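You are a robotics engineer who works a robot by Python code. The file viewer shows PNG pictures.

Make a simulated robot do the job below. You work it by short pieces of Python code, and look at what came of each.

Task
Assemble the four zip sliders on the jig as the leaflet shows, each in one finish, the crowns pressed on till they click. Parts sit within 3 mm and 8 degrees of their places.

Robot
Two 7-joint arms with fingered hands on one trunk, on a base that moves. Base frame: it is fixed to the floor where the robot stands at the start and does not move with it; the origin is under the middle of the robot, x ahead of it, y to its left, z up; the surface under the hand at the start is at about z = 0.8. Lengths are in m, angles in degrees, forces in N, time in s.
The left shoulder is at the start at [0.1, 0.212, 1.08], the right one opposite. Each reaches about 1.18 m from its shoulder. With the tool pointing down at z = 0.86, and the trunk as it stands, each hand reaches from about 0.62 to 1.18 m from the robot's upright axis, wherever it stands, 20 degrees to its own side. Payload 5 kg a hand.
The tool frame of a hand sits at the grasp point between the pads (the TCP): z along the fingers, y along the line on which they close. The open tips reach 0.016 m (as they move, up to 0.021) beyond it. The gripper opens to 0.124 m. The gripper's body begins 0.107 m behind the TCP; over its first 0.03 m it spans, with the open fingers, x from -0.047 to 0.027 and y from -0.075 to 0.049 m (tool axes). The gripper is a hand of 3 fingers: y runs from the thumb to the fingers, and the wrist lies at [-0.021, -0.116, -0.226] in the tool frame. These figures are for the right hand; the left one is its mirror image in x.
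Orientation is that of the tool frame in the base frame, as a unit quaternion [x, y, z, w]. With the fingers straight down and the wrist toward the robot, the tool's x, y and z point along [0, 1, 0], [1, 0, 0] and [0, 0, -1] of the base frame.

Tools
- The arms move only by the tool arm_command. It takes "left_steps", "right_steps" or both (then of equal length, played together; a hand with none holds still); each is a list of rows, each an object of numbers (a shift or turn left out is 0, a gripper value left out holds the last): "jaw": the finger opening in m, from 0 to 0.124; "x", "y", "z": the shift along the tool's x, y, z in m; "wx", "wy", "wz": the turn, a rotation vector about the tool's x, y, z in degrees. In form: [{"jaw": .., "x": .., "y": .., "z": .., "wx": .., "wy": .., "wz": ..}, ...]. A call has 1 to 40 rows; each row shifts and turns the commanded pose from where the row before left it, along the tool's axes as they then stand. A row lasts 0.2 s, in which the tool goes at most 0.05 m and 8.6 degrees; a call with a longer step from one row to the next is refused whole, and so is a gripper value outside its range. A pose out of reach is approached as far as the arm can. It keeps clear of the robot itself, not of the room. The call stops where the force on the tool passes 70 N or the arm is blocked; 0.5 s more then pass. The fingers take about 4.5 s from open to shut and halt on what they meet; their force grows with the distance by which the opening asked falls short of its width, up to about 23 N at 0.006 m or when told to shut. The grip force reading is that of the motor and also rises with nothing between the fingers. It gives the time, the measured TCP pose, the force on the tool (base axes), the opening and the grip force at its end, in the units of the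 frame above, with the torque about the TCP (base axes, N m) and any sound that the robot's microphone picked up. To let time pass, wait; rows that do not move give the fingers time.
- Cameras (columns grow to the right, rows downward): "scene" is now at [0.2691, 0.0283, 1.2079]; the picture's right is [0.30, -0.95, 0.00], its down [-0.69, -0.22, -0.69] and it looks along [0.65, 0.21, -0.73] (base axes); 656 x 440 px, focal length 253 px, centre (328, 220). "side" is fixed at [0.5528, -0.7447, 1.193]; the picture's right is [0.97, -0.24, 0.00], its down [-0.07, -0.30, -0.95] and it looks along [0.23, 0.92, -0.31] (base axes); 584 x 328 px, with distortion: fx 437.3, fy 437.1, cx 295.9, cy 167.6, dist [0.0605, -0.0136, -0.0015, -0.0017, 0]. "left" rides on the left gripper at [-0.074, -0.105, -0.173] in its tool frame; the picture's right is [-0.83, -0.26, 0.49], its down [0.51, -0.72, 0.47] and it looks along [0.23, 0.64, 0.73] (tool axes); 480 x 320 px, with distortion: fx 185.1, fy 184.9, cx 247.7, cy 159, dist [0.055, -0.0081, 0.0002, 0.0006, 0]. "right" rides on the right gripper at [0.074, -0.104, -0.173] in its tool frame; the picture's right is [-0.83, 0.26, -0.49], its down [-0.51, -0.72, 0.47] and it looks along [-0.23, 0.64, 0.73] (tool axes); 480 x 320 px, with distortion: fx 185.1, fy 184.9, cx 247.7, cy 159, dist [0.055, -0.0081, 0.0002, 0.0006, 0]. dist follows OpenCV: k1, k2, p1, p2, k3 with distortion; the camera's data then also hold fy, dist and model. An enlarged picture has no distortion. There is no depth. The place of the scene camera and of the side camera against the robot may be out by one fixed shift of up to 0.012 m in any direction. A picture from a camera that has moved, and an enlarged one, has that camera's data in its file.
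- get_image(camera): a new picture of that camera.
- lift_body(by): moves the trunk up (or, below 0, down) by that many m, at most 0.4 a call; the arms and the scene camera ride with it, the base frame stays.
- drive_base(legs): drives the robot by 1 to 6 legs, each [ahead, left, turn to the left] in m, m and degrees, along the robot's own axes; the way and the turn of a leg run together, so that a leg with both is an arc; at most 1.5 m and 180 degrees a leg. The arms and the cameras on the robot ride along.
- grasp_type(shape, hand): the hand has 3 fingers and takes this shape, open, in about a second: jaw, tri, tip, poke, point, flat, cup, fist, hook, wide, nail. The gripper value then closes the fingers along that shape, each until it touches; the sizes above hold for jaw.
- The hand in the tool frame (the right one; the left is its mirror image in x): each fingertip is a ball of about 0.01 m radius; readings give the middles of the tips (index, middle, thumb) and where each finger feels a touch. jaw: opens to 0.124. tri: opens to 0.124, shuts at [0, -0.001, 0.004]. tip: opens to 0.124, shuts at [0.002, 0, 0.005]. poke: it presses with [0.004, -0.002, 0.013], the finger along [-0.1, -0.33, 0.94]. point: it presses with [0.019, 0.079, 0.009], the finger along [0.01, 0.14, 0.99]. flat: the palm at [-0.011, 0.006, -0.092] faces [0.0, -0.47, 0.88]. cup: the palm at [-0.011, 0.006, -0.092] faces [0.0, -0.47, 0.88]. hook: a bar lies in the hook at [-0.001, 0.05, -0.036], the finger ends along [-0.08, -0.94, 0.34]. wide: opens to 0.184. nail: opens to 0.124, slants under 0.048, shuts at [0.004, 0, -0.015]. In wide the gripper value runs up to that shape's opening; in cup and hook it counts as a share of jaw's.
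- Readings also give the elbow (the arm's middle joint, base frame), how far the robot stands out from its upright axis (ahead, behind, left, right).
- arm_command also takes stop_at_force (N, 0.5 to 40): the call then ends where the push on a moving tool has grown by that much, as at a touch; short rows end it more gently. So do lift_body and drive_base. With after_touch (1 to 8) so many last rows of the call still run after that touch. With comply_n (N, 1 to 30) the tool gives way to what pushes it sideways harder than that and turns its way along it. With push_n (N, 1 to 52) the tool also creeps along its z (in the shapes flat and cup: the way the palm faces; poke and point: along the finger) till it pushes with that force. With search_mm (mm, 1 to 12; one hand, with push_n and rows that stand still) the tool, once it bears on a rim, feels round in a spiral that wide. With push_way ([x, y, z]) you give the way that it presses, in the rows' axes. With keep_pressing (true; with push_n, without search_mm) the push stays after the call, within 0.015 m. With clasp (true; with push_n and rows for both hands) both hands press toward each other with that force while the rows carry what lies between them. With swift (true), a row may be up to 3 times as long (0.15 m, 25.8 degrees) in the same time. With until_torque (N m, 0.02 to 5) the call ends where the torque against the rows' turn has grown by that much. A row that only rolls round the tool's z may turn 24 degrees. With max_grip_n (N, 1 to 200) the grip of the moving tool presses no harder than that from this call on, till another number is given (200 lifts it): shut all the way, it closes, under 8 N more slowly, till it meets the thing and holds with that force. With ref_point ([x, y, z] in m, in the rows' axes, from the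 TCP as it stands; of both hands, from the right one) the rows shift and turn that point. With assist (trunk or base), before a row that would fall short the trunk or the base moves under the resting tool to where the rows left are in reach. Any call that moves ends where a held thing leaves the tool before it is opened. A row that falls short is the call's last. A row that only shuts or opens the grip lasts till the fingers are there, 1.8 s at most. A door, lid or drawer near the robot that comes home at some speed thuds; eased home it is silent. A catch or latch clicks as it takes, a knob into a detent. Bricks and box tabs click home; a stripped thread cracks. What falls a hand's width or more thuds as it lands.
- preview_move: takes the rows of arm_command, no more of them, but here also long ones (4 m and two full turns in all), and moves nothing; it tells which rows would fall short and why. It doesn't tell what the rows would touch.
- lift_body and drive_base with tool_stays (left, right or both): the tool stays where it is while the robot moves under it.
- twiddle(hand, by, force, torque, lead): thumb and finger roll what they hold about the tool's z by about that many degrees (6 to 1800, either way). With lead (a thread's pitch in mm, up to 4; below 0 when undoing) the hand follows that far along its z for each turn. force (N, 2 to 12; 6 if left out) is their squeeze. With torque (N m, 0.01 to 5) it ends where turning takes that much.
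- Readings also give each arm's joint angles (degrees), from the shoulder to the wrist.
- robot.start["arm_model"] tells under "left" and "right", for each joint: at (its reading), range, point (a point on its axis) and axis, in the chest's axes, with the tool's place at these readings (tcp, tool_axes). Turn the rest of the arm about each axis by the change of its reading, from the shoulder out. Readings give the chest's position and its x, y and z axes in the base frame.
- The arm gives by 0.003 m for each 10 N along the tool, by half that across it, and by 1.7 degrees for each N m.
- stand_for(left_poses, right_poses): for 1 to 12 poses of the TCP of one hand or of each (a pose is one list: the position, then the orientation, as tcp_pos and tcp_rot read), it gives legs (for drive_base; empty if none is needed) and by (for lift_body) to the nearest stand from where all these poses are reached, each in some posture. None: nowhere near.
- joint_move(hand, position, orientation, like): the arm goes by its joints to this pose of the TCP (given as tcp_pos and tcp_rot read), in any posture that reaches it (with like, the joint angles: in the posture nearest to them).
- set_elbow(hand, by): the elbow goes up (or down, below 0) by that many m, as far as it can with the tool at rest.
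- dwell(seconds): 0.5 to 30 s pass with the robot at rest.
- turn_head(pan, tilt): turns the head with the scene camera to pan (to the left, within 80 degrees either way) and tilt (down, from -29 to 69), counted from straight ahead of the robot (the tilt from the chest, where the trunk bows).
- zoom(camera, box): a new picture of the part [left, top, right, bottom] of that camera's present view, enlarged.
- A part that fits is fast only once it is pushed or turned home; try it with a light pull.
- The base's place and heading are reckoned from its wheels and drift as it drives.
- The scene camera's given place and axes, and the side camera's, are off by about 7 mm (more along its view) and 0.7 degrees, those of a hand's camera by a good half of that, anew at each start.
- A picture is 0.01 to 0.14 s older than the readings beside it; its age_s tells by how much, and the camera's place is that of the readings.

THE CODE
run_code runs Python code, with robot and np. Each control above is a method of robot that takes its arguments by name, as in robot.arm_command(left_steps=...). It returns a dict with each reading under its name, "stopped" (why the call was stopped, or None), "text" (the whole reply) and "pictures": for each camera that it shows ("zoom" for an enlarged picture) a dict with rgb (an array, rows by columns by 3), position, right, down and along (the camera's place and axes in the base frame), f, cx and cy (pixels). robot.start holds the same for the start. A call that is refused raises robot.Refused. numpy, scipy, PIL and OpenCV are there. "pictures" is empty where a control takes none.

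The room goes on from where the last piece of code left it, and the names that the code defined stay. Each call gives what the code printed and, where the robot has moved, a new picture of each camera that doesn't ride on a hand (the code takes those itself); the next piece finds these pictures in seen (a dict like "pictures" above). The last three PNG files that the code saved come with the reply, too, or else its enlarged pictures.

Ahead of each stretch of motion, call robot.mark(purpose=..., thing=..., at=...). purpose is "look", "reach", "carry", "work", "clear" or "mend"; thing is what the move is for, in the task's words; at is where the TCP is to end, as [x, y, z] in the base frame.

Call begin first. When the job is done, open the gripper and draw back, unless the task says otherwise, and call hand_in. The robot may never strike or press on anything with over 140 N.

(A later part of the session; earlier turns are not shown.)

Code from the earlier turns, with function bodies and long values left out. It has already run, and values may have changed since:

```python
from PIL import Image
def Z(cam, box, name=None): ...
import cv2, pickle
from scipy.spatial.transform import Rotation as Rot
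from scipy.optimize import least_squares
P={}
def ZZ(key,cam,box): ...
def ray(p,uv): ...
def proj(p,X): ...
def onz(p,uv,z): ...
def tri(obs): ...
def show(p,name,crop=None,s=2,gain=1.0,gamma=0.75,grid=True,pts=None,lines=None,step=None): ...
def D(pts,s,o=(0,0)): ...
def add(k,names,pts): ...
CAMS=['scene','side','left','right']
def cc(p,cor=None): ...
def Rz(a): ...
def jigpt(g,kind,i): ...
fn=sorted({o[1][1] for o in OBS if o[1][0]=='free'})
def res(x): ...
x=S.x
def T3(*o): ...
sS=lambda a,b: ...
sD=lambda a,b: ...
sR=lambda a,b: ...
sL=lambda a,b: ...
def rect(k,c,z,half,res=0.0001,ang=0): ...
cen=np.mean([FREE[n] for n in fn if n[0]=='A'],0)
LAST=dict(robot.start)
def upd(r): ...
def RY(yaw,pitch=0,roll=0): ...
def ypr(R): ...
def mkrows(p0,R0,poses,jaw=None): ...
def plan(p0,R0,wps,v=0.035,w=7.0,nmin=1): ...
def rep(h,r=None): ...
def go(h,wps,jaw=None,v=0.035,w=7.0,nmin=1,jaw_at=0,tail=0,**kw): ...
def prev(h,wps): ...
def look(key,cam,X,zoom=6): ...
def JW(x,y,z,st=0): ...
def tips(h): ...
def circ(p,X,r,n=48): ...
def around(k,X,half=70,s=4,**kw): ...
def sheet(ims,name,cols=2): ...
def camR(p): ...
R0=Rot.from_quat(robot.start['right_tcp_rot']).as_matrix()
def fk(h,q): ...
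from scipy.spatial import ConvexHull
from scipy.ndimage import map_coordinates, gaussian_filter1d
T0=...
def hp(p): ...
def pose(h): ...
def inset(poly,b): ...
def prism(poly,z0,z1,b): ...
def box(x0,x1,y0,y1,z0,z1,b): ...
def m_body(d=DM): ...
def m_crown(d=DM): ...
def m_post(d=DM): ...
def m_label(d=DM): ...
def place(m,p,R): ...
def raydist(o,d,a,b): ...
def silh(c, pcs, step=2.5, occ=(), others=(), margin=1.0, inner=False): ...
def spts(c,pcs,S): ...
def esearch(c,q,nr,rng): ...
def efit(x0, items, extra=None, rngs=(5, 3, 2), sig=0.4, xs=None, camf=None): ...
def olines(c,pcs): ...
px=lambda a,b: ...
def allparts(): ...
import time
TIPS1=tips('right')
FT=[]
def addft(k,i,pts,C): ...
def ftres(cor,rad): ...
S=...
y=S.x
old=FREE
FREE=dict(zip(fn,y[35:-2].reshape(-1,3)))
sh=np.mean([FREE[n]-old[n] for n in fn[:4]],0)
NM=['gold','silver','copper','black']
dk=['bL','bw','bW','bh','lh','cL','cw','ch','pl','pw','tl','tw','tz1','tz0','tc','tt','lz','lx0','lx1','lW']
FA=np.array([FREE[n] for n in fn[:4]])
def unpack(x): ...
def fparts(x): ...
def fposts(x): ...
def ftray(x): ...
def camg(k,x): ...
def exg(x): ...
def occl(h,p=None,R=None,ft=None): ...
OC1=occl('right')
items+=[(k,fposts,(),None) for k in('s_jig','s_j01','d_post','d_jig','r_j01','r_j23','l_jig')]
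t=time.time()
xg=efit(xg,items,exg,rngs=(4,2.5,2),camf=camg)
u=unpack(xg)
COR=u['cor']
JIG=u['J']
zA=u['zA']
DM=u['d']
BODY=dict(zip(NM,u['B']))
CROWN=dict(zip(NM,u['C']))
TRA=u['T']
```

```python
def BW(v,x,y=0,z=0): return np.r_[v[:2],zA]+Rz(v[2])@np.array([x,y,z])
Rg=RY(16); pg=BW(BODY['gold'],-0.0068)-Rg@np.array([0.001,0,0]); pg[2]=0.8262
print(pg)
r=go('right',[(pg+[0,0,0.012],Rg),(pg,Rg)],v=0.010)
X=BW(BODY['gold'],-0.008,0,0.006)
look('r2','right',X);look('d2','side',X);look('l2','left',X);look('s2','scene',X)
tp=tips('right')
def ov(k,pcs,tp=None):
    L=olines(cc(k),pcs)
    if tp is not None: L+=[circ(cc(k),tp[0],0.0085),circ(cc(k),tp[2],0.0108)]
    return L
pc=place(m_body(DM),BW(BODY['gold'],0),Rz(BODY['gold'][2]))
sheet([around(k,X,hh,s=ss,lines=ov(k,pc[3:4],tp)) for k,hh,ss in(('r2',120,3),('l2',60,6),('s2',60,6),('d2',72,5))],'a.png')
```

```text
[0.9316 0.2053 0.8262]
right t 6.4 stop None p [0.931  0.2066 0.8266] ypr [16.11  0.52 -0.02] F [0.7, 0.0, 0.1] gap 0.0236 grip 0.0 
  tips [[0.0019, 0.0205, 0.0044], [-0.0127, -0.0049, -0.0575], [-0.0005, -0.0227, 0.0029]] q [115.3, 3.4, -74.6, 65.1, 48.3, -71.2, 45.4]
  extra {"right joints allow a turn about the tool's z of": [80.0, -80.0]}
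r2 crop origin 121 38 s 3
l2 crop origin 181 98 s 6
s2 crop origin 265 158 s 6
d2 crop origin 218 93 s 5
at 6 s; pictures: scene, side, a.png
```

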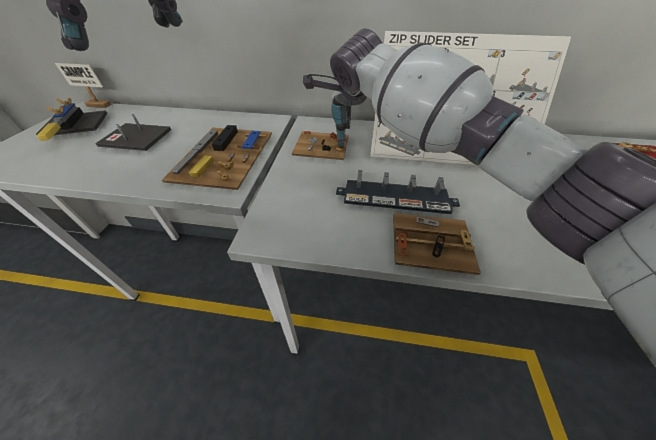

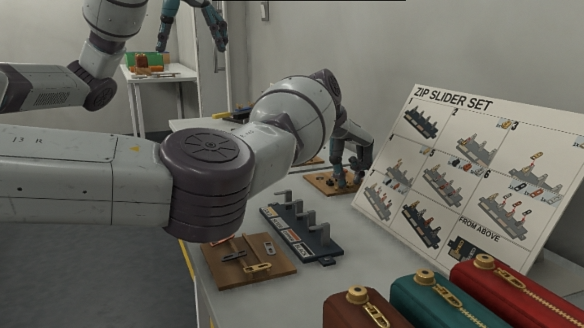

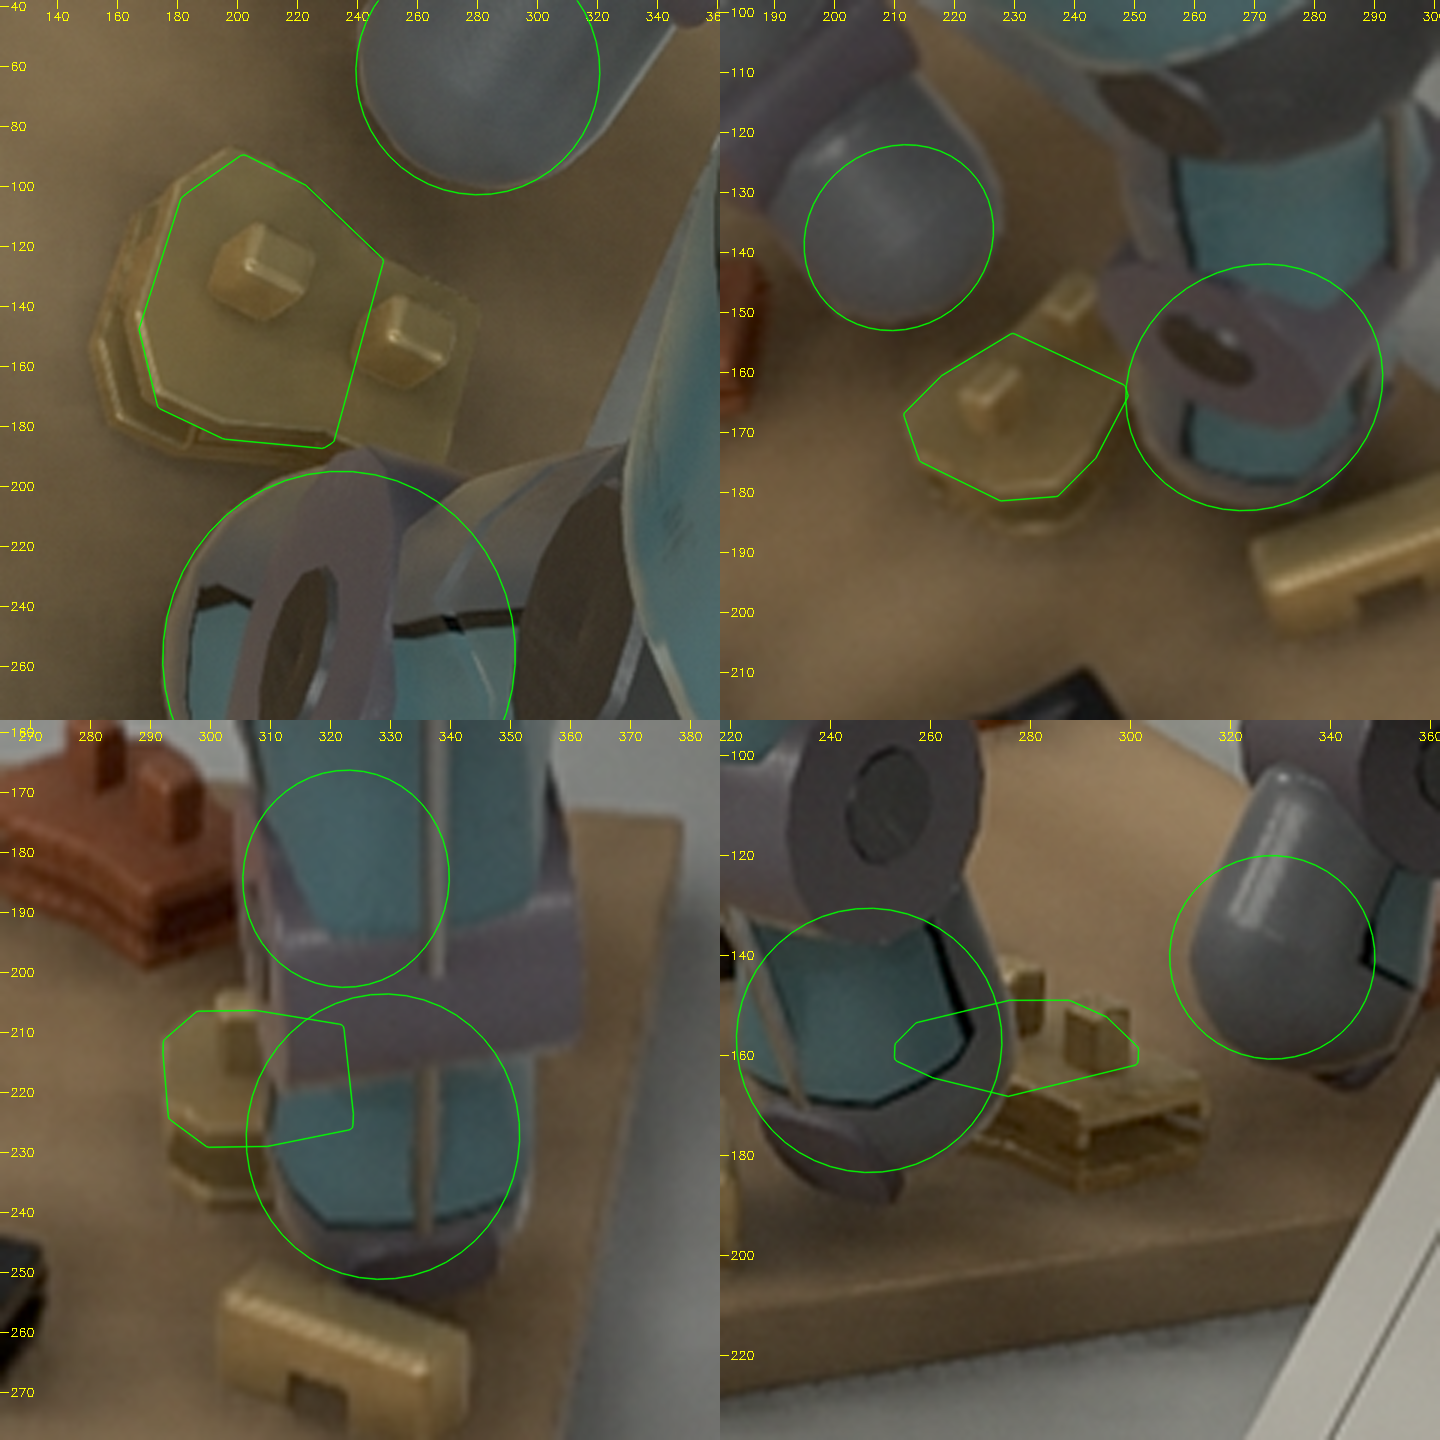

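```python
rep('right')
look('r2b','right',X);look('d2b','side',X)
print(P['r2b']['position']-P['r2']['position'],P['r2b']['age_s'])
def shift(a,b,box=None):
    A,B=[cv2.cvtColor(P[k]['rgb'],cv2.COLOR_RGB2GRAY).astype(np.float32) for k in(a,b)]
    if box: A=A[box[1]:box[3],box[0]:box[2]];B=B[box[1]:box[3],box[0]:box[2]]
    return cv2.phaseCorrelate(A,B)
print(shift('r2','r2b',(140,80,290,190)),shift('d2','d2b',(200,20,380,130)))
OC=occl('right')
def fshift(x): return [(V+x[:3],b) for V,b in fparts(xg)]
print(efit(np.zeros(3),[('r2b',fshift,OC,None)],lambda x:x[2:]/0.0005)*1000,efit.info,efit.sd*1000)
print(LAST['right_tcp_pos'],ypr(Rot.from_quat(LAST['right_tcp_rot']).as_matrix()),fk('right',LAST['right_joint angles'])[0])
```

```text
right t 6.4 stop None p [0.931  0.2066 0.8266] ypr [16.11  0.52 -0.02] F [0.7, 0.0, 0.1] gap 0.0236 grip 0.0 
  tips [[0.0019, 0.0205, 0.0044], [-0.0127, -0.0049, -0.0575], [-0.0005, -0.0227, 0.0029]] q [115.3, 3.4, -74.6, 65.1, 48.3, -71.2, 45.4]
[0. 0. 0.] 0.04
((0.012613594708682285, -0.007056691701151863), 0.9526488489574856) ((-0.002917986625604385, 0.019801031200394448), 0.9917869487515202)
[-0.2233  1.1133  0.1266] [('r2b', 298, 0.16)] [0.032  0.0084 0.061 ]
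[0.9333, 0.2055, 0.8258] [16.0998  0.2521  0.0462] [0.9317 0.2067 0.8257]
at 6 s; pictures: 109_zoom.png, 113_zoom.png
```

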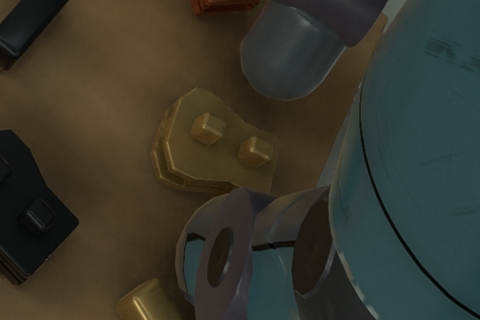

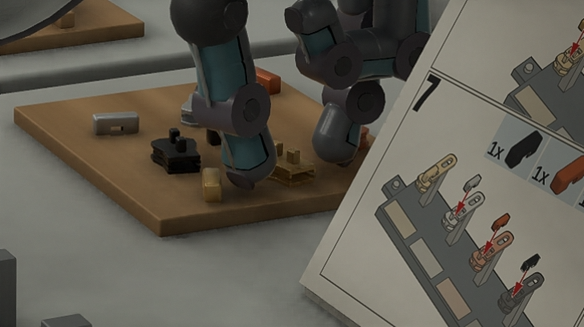

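```python
look('r2_s','right',[0.90,0.275,0.81],4);look('r2_cc','right',[0.95,0.31,0.81],4);look('r2_n','right',[0.86,0.2,0.81],4);look('r2_nl','right',[0.85,0.31,0.81],4)
PARTS=fparts(xg);TRAYA=ftray(xg);POSTS=fposts(xg)
def camx(k,x,base=None):
    q=cc(k); p,R=base or hp(k); Q=Rot.from_rotvec(x[3:6]).as_matrix()
    q['position']=p+x[:3]+Q@(q['position']-p)
    for a in('right','down','along'): q[a]=Q@q[a]
    return q
fP=lambda x:PARTS; fT=lambda x:TRAYA
for ks,oc in((('r2b','r2_s','r2_cc','r2_n','r2_nl'),OC),(('r1_g','r1_k','r1_s','r1_c','r1_cc','r1_tray'),OC1)):
    e=efit(np.zeros(6),[(k,fP,oc,None) for k in ks]+[(k,fT,oc,fP) for k in ks],camf=camx,rngs=(5,3,2,2))
    p,R=hp(ks[0]); Rt=Rot.from_rotvec(e[3:]).as_matrix()@R
    print('read',p,ypr(R),'seen',p+e[:3],ypr(Rt),'cam shift',(camx(ks[0],e)['position']-cc(ks[0])['position'])*1000,efit.sd[:3]*1000,np.degrees(efit.sd[3:]),efit.info)
Image.fromarray(P['r2_n']['rgb']).save('a.png')
```

```text
read [0.931  0.2066 0.8266] [16.1103  0.5204 -0.0207] seen [0.9315 0.2055 0.8259] [16.1028  0.4142 -0.0932] cam shift [ 0.2236 -0.7934 -0.9379] [0.0095 0.0063 0.0208] [0.0134 0.0111 0.0059] [('r2b', 290, 0.23), ('r2_s', 476, 0.2), ('r2_cc', 271, 0.21), ('r2_n', 78, 0.53), ('r2_nl', 76, 0.28), ('r2_s', 108, 0.09), ('r2_cc', 231, 0.06), ('r2_n', 194, 0.1), ('r2_nl', 195, 0.14)]
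read [0.9281 0.1998 0.8659] [17.0689 -0.1722  0.1591] seen [0.9283 0.2004 0.8657] [17.0644 -0.1276  0.1019] cam shift [ 0.0714  0.3248 -0.2727] [0.0105 0.0099 0.0196] [0.0094 0.0105 0.0047] [('r1_g', 436, 0.14), ('r1_k', 383, 0.19), ('r1_s', 402, 0.16), ('r1_c', 407, 0.13), ('r1_cc', 173, 0.21), ('r1_tray', 304, 0.16), ('r1_g', 21, 0.07), ('r1_k', 124, 0.48), ('r1_s', 1, 1.16), ('r1_c', 114, 0.07), ('r1_cc', 236, 0.04), ('r1_tray', 292, 0.07)]
at 6 s; pictures: a.png
```

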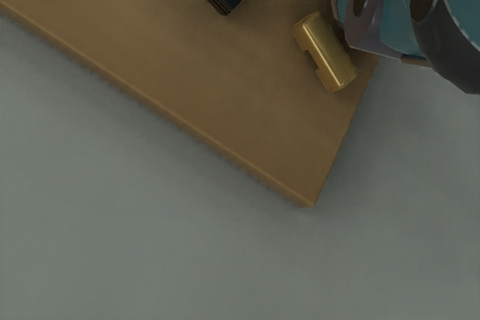

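```python
def cmd(h,rows,**kw):
    r=upd(robot.arm_command(**{h+'_steps':rows},**kw)); rep(h,r); return r
r=cmd('right',[{'z':0.0006}]*8,stop_at_force=1.5)
print(r['text'][:300])
r=cmd('right',[{'jaw':0.0}],max_grip_n=10)
look('r3','right',X);look('d3','side',X);look('l3','left',X);look('s3','scene',X)
sheet([around(k,X,hh,s=ss,lines=ov(k,pc[3:4])) for k,hh,ss in(('r3',120,3),('l3',60,6),('s3',60,6),('d3',72,5))],'a.png')
```

```text
right t 7.6 stop stopped in row 4 (right hand): the force on the tool changed by as much as was asked; the commanded pose now lies on the row's line, as far along as the tool got p [0.9317 0.2055 0.8251] ypr [16.05  0.46 -0.1 ] F [-1.1, -0.4, 0.3] gap 0.0239 grip 0.0 
  tips [[0.0019, 0.0205, 0.0044], [-0.0127, -0.0049, -0.0575], [-0.0005, -0.0227, 0.0029]] q [115.2, 3.5, -74.6, 65.2, 48.2, -71.1, 45.3]
  extra {"right joints allow a turn about the tool's z of": [80.0, -80.0], 'stopped in row 4 (right hand)': "the force on the tool changed by as much as was asked; the commanded pose now lies on the row's line, as far along as the tool got"}
t: 7.6
left_tcp_pos: [0.5823, 0.4021, 1.1354]
left_tcp_rot: [0.707, 0.707, 0.0, 0.0]
left_ft_force: [0.5, 0.0, -0.3]
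left_torque: [0.04, -0.02, -0.01]
left_finger_gap: 0.1235
left_grip_force: 0.1
left_shape: jaw
left_fingertips: [[-0.0095, 0.0716, 0.0034], [0.0159, 0.071, 0.0052], [-0.0002, -0.0713,
right t 9.0 stop None p [0.9314 0.2046 0.8262] ypr [16.11  0.46 -0.04] F [0.5, -0.7, 2.7] gap 0.0114 grip 4.5 
  tips [[0.003, 0.0119, 0.0052], [-0.0128, -0.0044, -0.0621], [-0.0003, -0.0141, 0.0015]] q [115.2, 3.5, -74.6, 65.2, 48.2, -71.1, 45.3]
  extra {'left_mean force': [0.08, 0.0, 0.17], 'right_mean force': [0.44, 0.03, 1.1], 'right_touch': [[0.0036, 0.0065, 0.0095], None, [0.0007, -0.0097, 0.0096]], "right joints allow a turn about the tool's z of": [80.0, -80.0]}
r3 crop origin 120 39 s 3
l3 crop origin 180 98 s 6
s3 crop origin 270 159 s 6
d3 crop origin 218 93 s 5
at 9 s; pictures: scene, side, a.png
```

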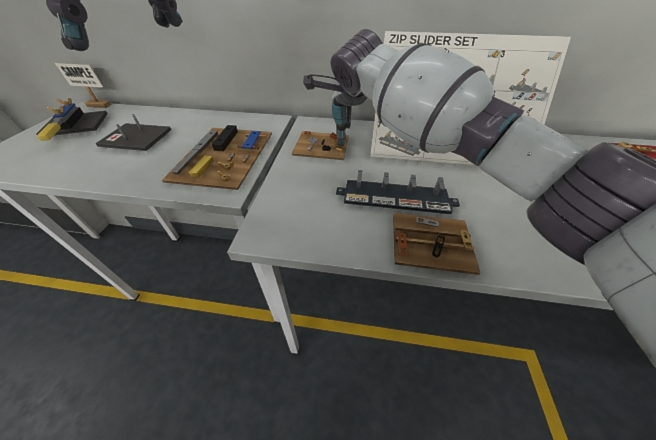

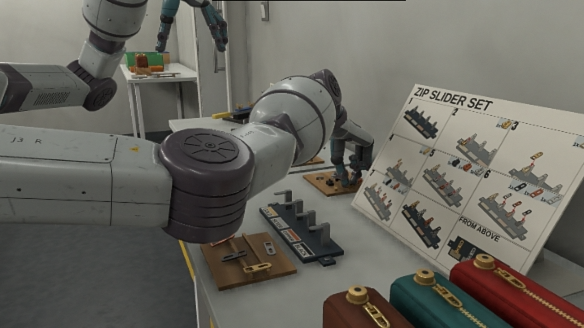

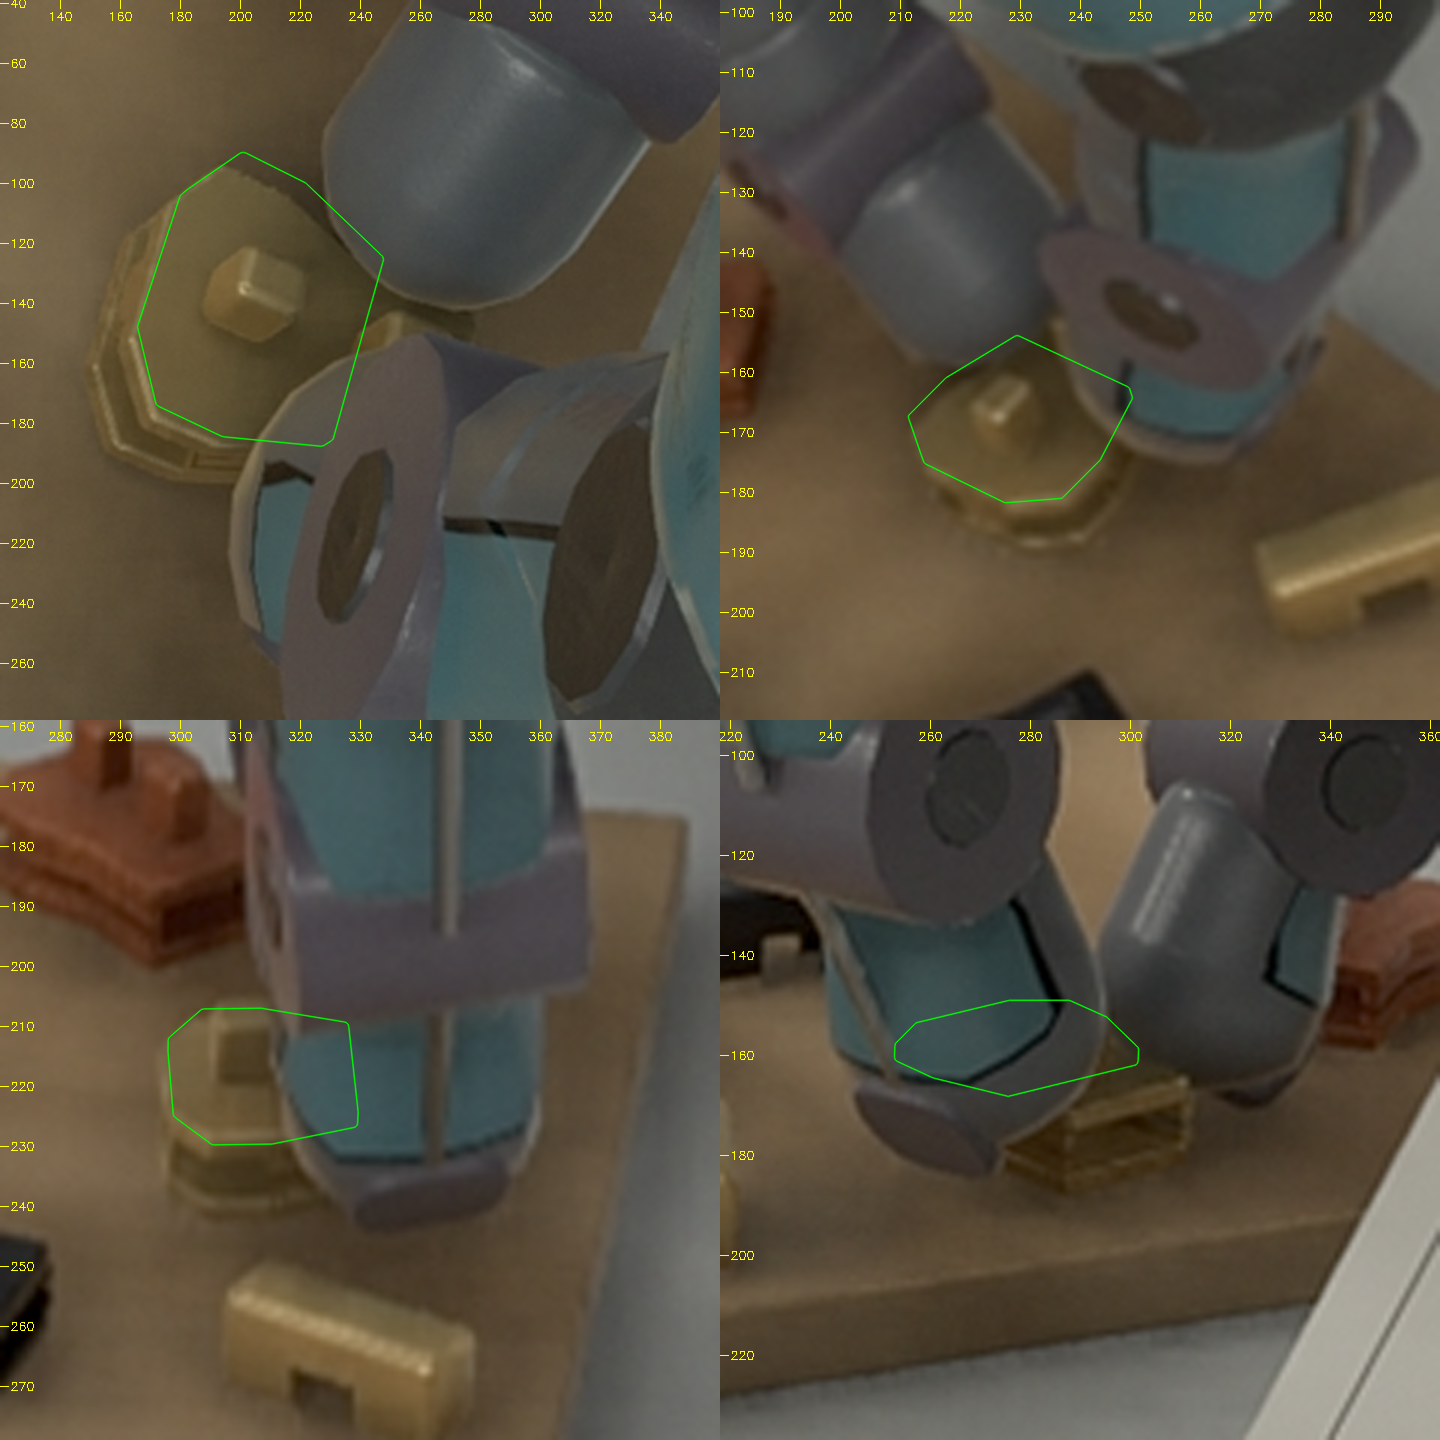

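```python
print('thumb nail before touch',T3(('d2',(252.6,189.6)),('s2',(346.3,252.7))),'tray',zA)
print('thumb nail now',T3(('d3',D((985-720,1177-720),5,(218,93))),('s3',D((498,1218-720),6,(270,159)))))
def locate(h,ks,statics,others=None,rngs=(8,5,3,2)):
    oc=occl(h); f=lambda x:statics
    e=efit(np.zeros(6),[(k,f,oc,(lambda x:others) if others else None) for k in ks],lambda x:np.r_[x[:3]/0.001,x[3:]/np.radians(.05)],camf=camx,rngs=rngs)
    p,R=hp(ks[0]); Rt=Rot.from_rotvec(e[3:]).as_matrix()@R
    print('seen',p+e[:3],ypr(Rt).round(2),'d',(e[:3]*1000).round(2),efit.info); return p+e[:3],Rt,e
look('r3_s','right',[0.90,0.275,0.81],4);look('r3_cc','right',[0.95,0.31,0.81],4)
ps,Rs,e=locate('right',['r3','r3_s','r3_cc'],PARTS[6:])
print(ps+np.array(LAST['right_fingertips'])@Rs.T,[ps+Rs@np.array(t) for t in LAST['right_touch'] if t])
```

```text
thumb nail before touch (array([0.9082, 0.1905, 0.8128]), [0.21, 0.21]) tray 0.8091159794257061
thumb nail now (array([0.9169, 0.1923, 0.8136]), [0.17, 0.17])
seen [0.9315 0.2044 0.8261] [16.12  0.44 -0.06] d [ 0.11 -0.18 -0.08] [('r3', 196, 0.15), ('r3_s', 419, 0.14), ('r3_cc', 265, 0.13)]
[[0.9421 0.2107 0.8209]
 [0.9309 0.1904 0.8881]
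 [0.918  0.2003 0.8246]] [array([0.9367, 0.2098, 0.8166]), array([0.9219, 0.2025, 0.8165])]
at 9 s; pictures: 155_zoom.png, 159_zoom.png
```

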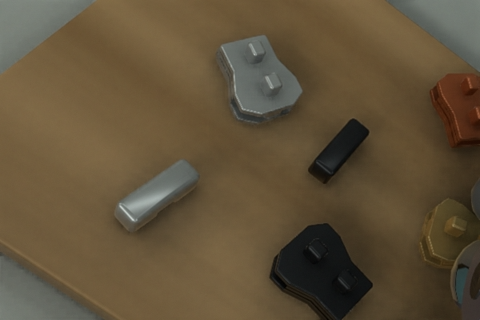

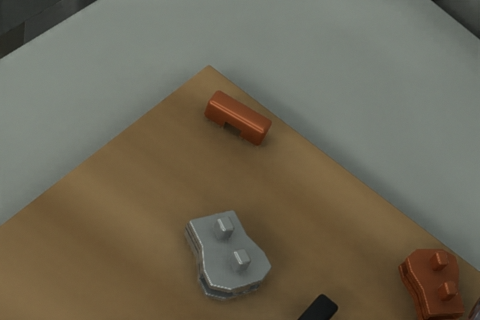

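```python
def rep(h,r=None):
    p,R=pose(h)
    print(h,'t',LAST['t'],'stop',LAST['stopped'],'p',p,'ypr',ypr(R).round(2),'F',LAST[h+'_ft_force'],'gap',LAST[h+'_finger_gap'],'grip',LAST[h+'_grip_force'],'\n  tips',LAST[h+'_fingertips'],'q',LAST[h+'_joint angles'])
    if r is not None:
        o='left' if h=='right' else 'right'
        ex={k:v for k,v in r.items() if k not in robot.start and 'allow a turn' not in k and not k.startswith(('stopped',o+'_mean'))}
        if ex: print('  extra',ex)
        for l in r['text'].split('\n'):
            if ':' not in l: print('  >',l)
robot.mark(purpose='mend',thing='gold slider body',at=[0.931,0.205,0.822])
r=cmd('right',[{'jaw':0.022},{'z':0.002,'y':-0.0005}])
r=cmd('right',[{'z':0.0}]*4,push_n=3)
look('d4','side',X);look('r4','right',X)
sheet([around(k,X,hh,s=ss,lines=ov(k,pc[3:4])) for k,hh,ss in(('r4',120,3),('d4',72,5))],'a.png')
```

```text
right t 10.3 stop None p [0.9314 0.2065 0.824 ] ypr [16.1   0.51 -0.2 ] F [-0.1, -1.0, 1.7] gap 0.023 grip 0.0 
  tips [[0.0022, 0.0212, 0.0058], [-0.013, -0.004, -0.0573], [0.0006, -0.0221, 0.0043]] q [115.1, 3.5, -74.6, 65.2, 48.0, -71.0, 45.5]
  extra {'right_touch': [[0.0058, 0.023, 0.0173], None, None]}
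right t 11.6 stop None p [0.9313 0.2066 0.8246] ypr [16.1   0.52 -0.29] F [0.2, -1.6, 3.7] gap 0.0198 grip 0.0 
  tips [[0.0022, 0.0213, 0.0055], [-0.013, -0.004, -0.0573], [0.0006, -0.0221, 0.0043]] q [115.1, 3.5, -74.6, 65.3, 48.0, -71.0, 45.5]
  extra {'right_mean force': [0.45, -1.01, 3.04], 'right_touch': [[0.0064, 0.0227, 0.0171], None, None]}
r4 crop origin 119 42 s 3
d4 crop origin 218 93 s 5
at 12 s; pictures: scene, side, a.png
```

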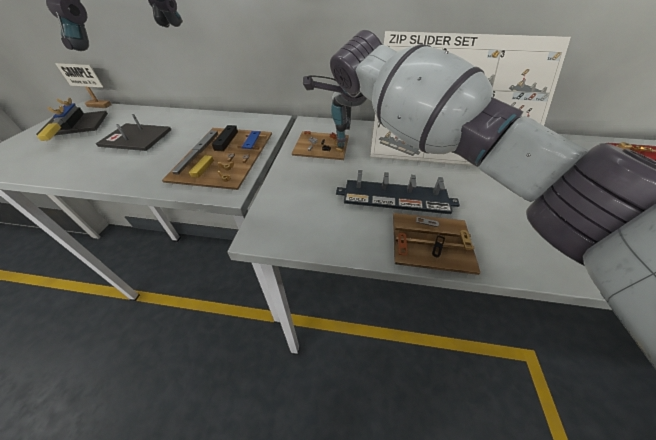

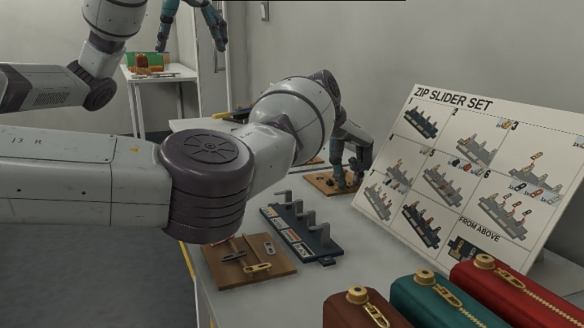

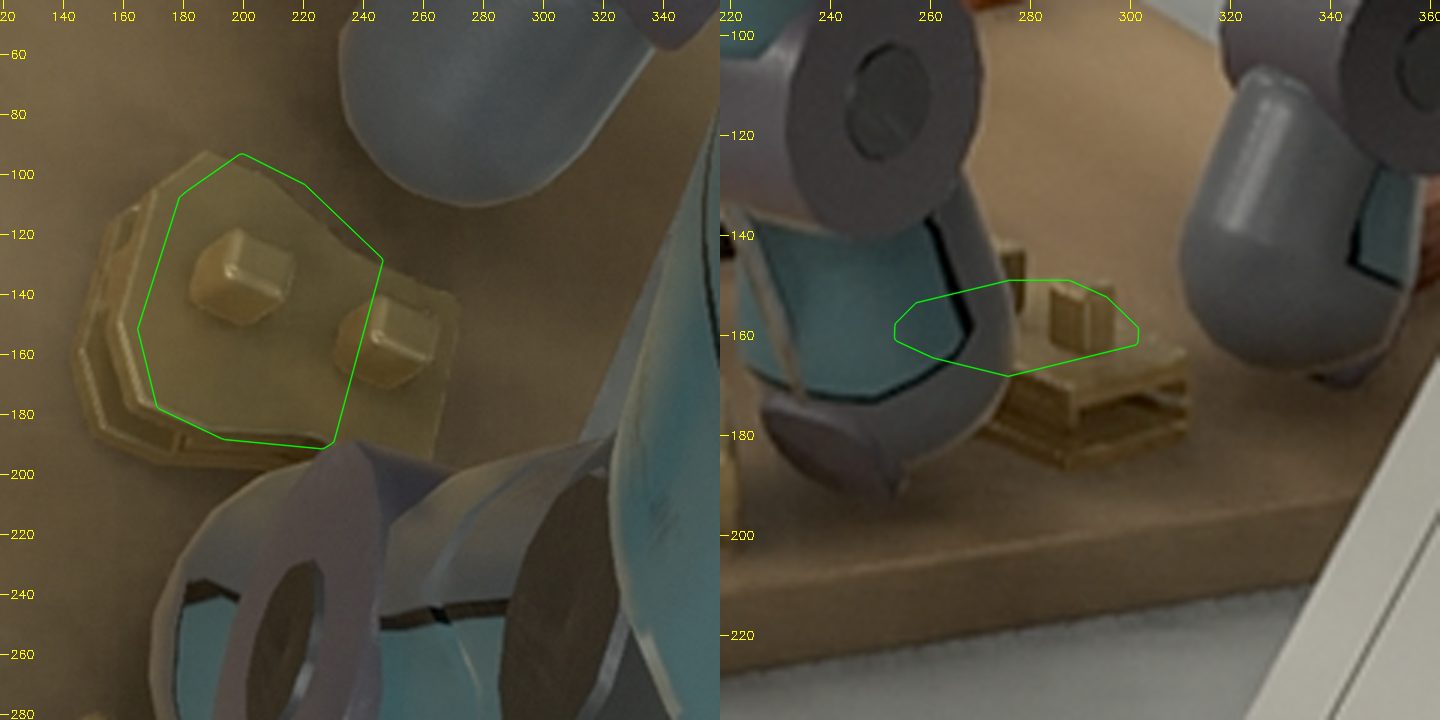

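```python
robot.mark(purpose='mend',thing='gold slider body',at=[0.931,0.206,0.85])
r=cmd('right',[{'z':-0.010},{'z':-0.016}])
r=upd(robot.grasp_type(shape='nail',hand='right')); rep('right',r)
r=cmd('right',[{'jaw':0.027},{'jaw':0.027}]+[{'z':0.0}]*2)
if LAST['right_finger_gap']>0.03: r=upd(robot.dwell(seconds=1.0)); rep('right',r)
tp=tips('right'); mid=(tp[0]+tp[2])/2-[0,0,.008]
look('r5','right',mid,5);look('d5','side',mid);look('l5','left',mid);look('s5','scene',mid)
sheet([around(k,mid,hh,s=ss,lines=ov(k,[],tp)) for k,hh,ss in(('r5',144,2.5),('l5',72,5),('s5',72,5),('d5',120,3))],'a.png')
```

```text
right t 12.3 stop None p [0.9306 0.206  0.8492] ypr [16.17  0.39 -0.09] F [-0.3, 0.5, 0.0] gap 0.0232 grip 0.0 
  tips [[0.0018, 0.02, 0.0053], [-0.013, -0.004, -0.0573], [0.0006, -0.0221, 0.0043]] q [116.4, 3.3, -73.4, 65.4, 48.8, -72.7, 44.8]
right t 13.2 stop None p [0.931  0.2059 0.849 ] ypr [16.14  0.4  -0.06] F [-0.3, 0.4, 0.3] gap 0.1119 grip 0.0 
  tips [[0.0003, 0.0697, 0.0035], [-0.013, -0.004, -0.0573], [0.0001, -0.0728, 0.0017]] q [116.4, 3.3, -73.4, 65.4, 48.8, -72.7, 44.8]
right t 16.2 stop None p [0.9319 0.2053 0.8493] ypr [16.04  0.4  -0.14] F [0.8, 0.1, -0.3] gap 0.0267 grip 0.0 
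  tips [[0.0037, 0.0233, -0.0155], [-0.013, -0.004, -0.0573], [0.0037, -0.023, -0.0166]] q [116.4, 3.3, -73.4, 65.4, 48.8, -72.7, 44.8]
  extra {'right_mean force': [-0.07, -0.02, 0.0]}
r5 crop origin 97 16 s 2.5
l5 crop origin 167 87 s 5
s5 crop origin 253 149 s 5
d5 crop origin 172 43 s 3
at 16 s; pictures: scene, side, a.png
```

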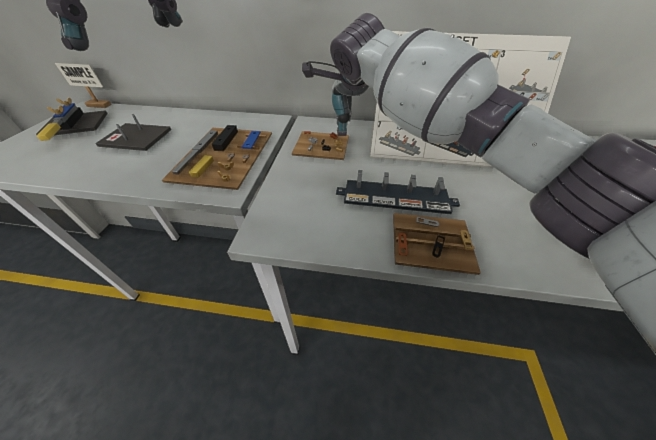

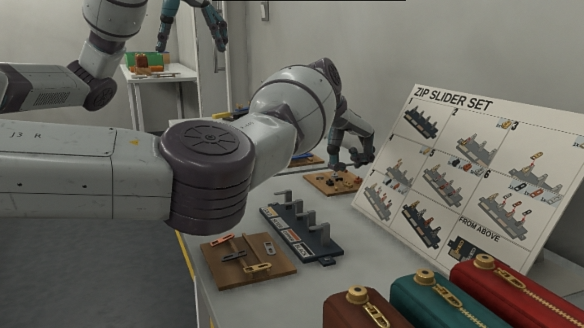

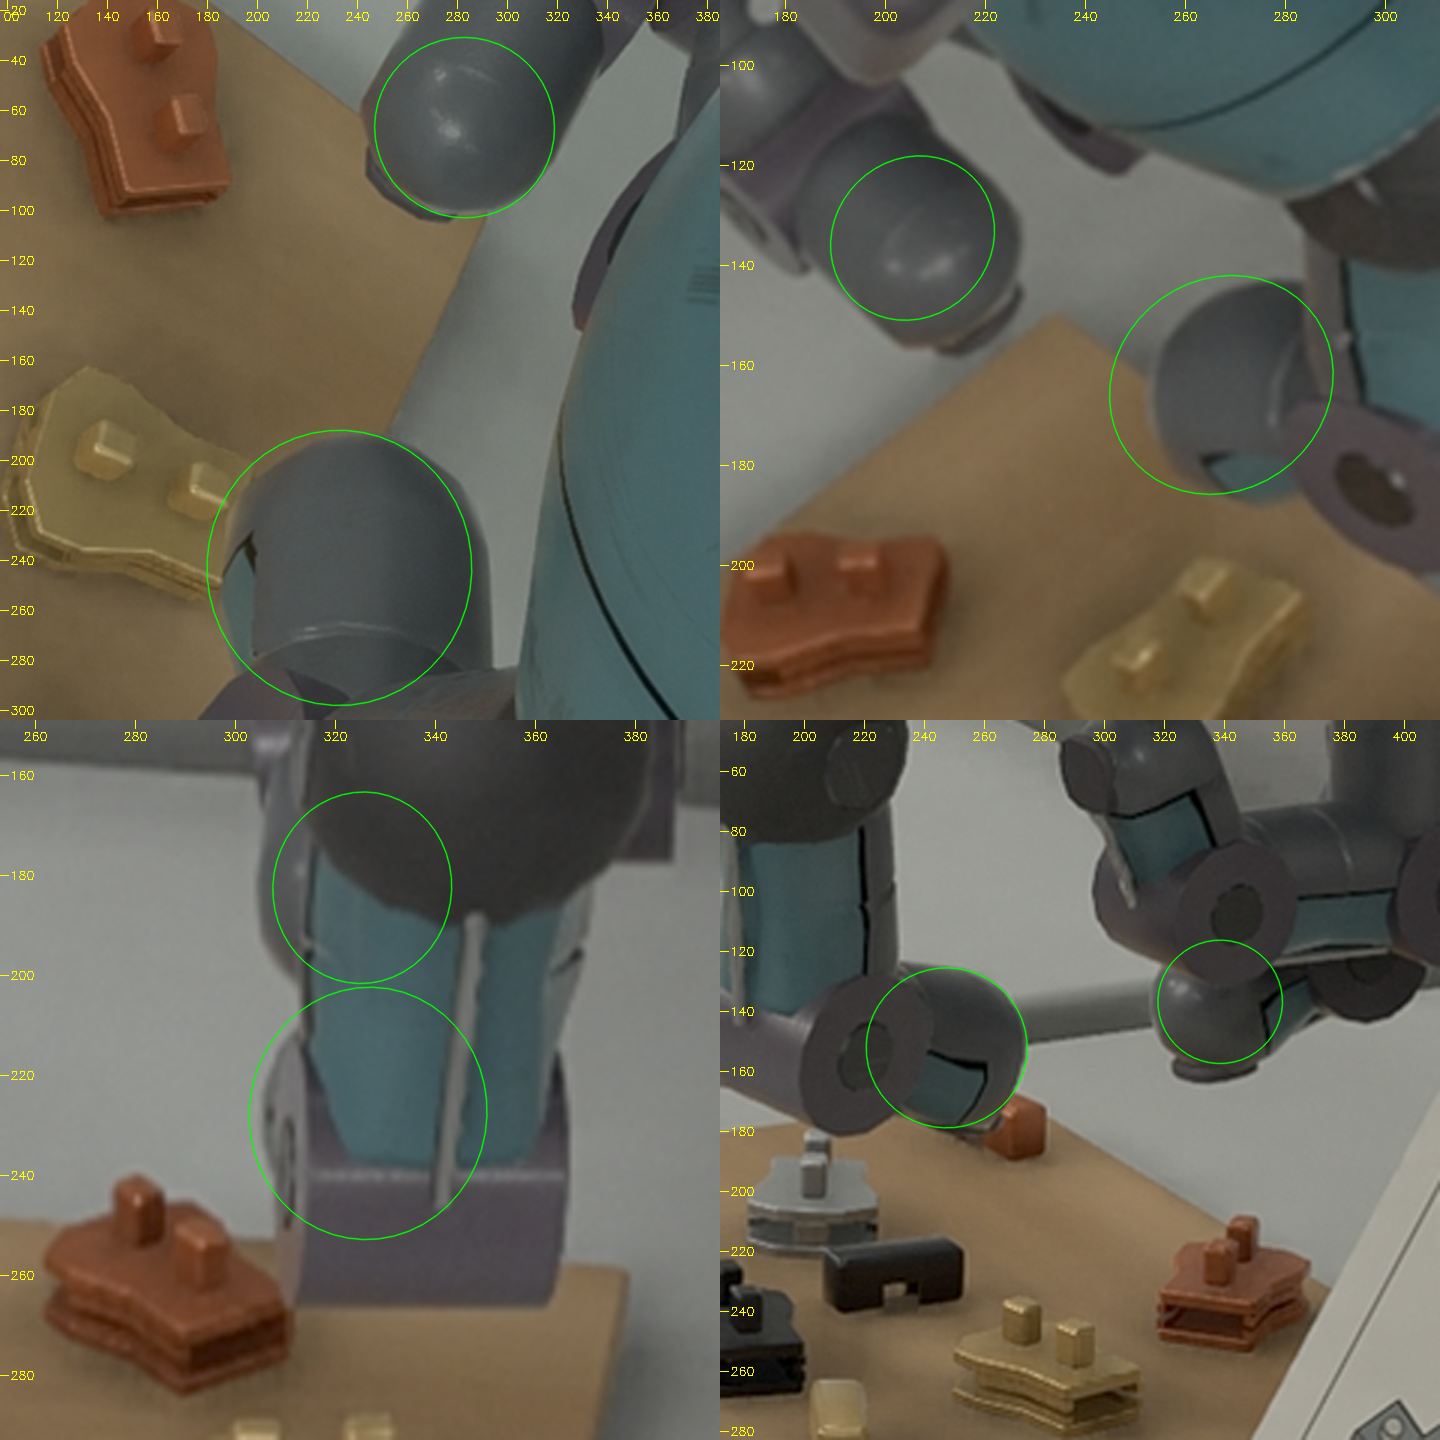

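```python
look('r5_s','right',[0.90,0.275,0.81],4);look('r5_cc','right',[0.95,0.31,0.81],4);look('r5_g','right',X)
ps,Rs,e5=locate('right',['r5_s','r5_cc'],PARTS[6:])
TL=lambda X:(Rs.T@(X-ps)*1000).round(1)
def ontool(k,uv,xt):
    o,d=ray(cc(k),uv); n=Rs[:,0]; return o+d*((ps+n*xt-o)@n)/(d@n)
a=T3(('l5',(298,185)),('s5',(310.6,241))); print('knuckle L',TL(a[0]),a[1])
for xt in(-0.008,-0.011): print('knuckle R',TL(ontool('d5',(220.7,155),xt)),'bottom',TL(ontool('d5',(217,181),xt)))
print('crown in tool',TL(np.r_[CROWN['gold'][:2],zA+.0085]))
look('d5w','side',mid+[0,0,.015],5); show(P['d5w'],'a.png',[130,0,480,300],s=4,gamma=.5)
show(P['r5_g'],'b.png',s=3,gamma=.6); show(P['l5'],'c.png',s=3,gamma=.6)
```

```text
seen [0.9309 0.2052 0.8487] [16.08  0.39 -0.06] d [-0.92 -0.07 -0.62] [('r5_s', 418, 0.13), ('r5_cc', 277, 0.09)]
knuckle L [ 11.4 -53.9 -27.2] [0.19, 0.19]
knuckle R [ -8.  -43.8 -23. ] bottom [ -8.  -45.2 -12.3]
knuckle R [-11.  -45.9 -24.2] bottom [-11.  -47.3 -13.6]
crown in tool [  3.7 -37.7  31.1]
at 16 s; pictures: a.png, b.png, c.png
```

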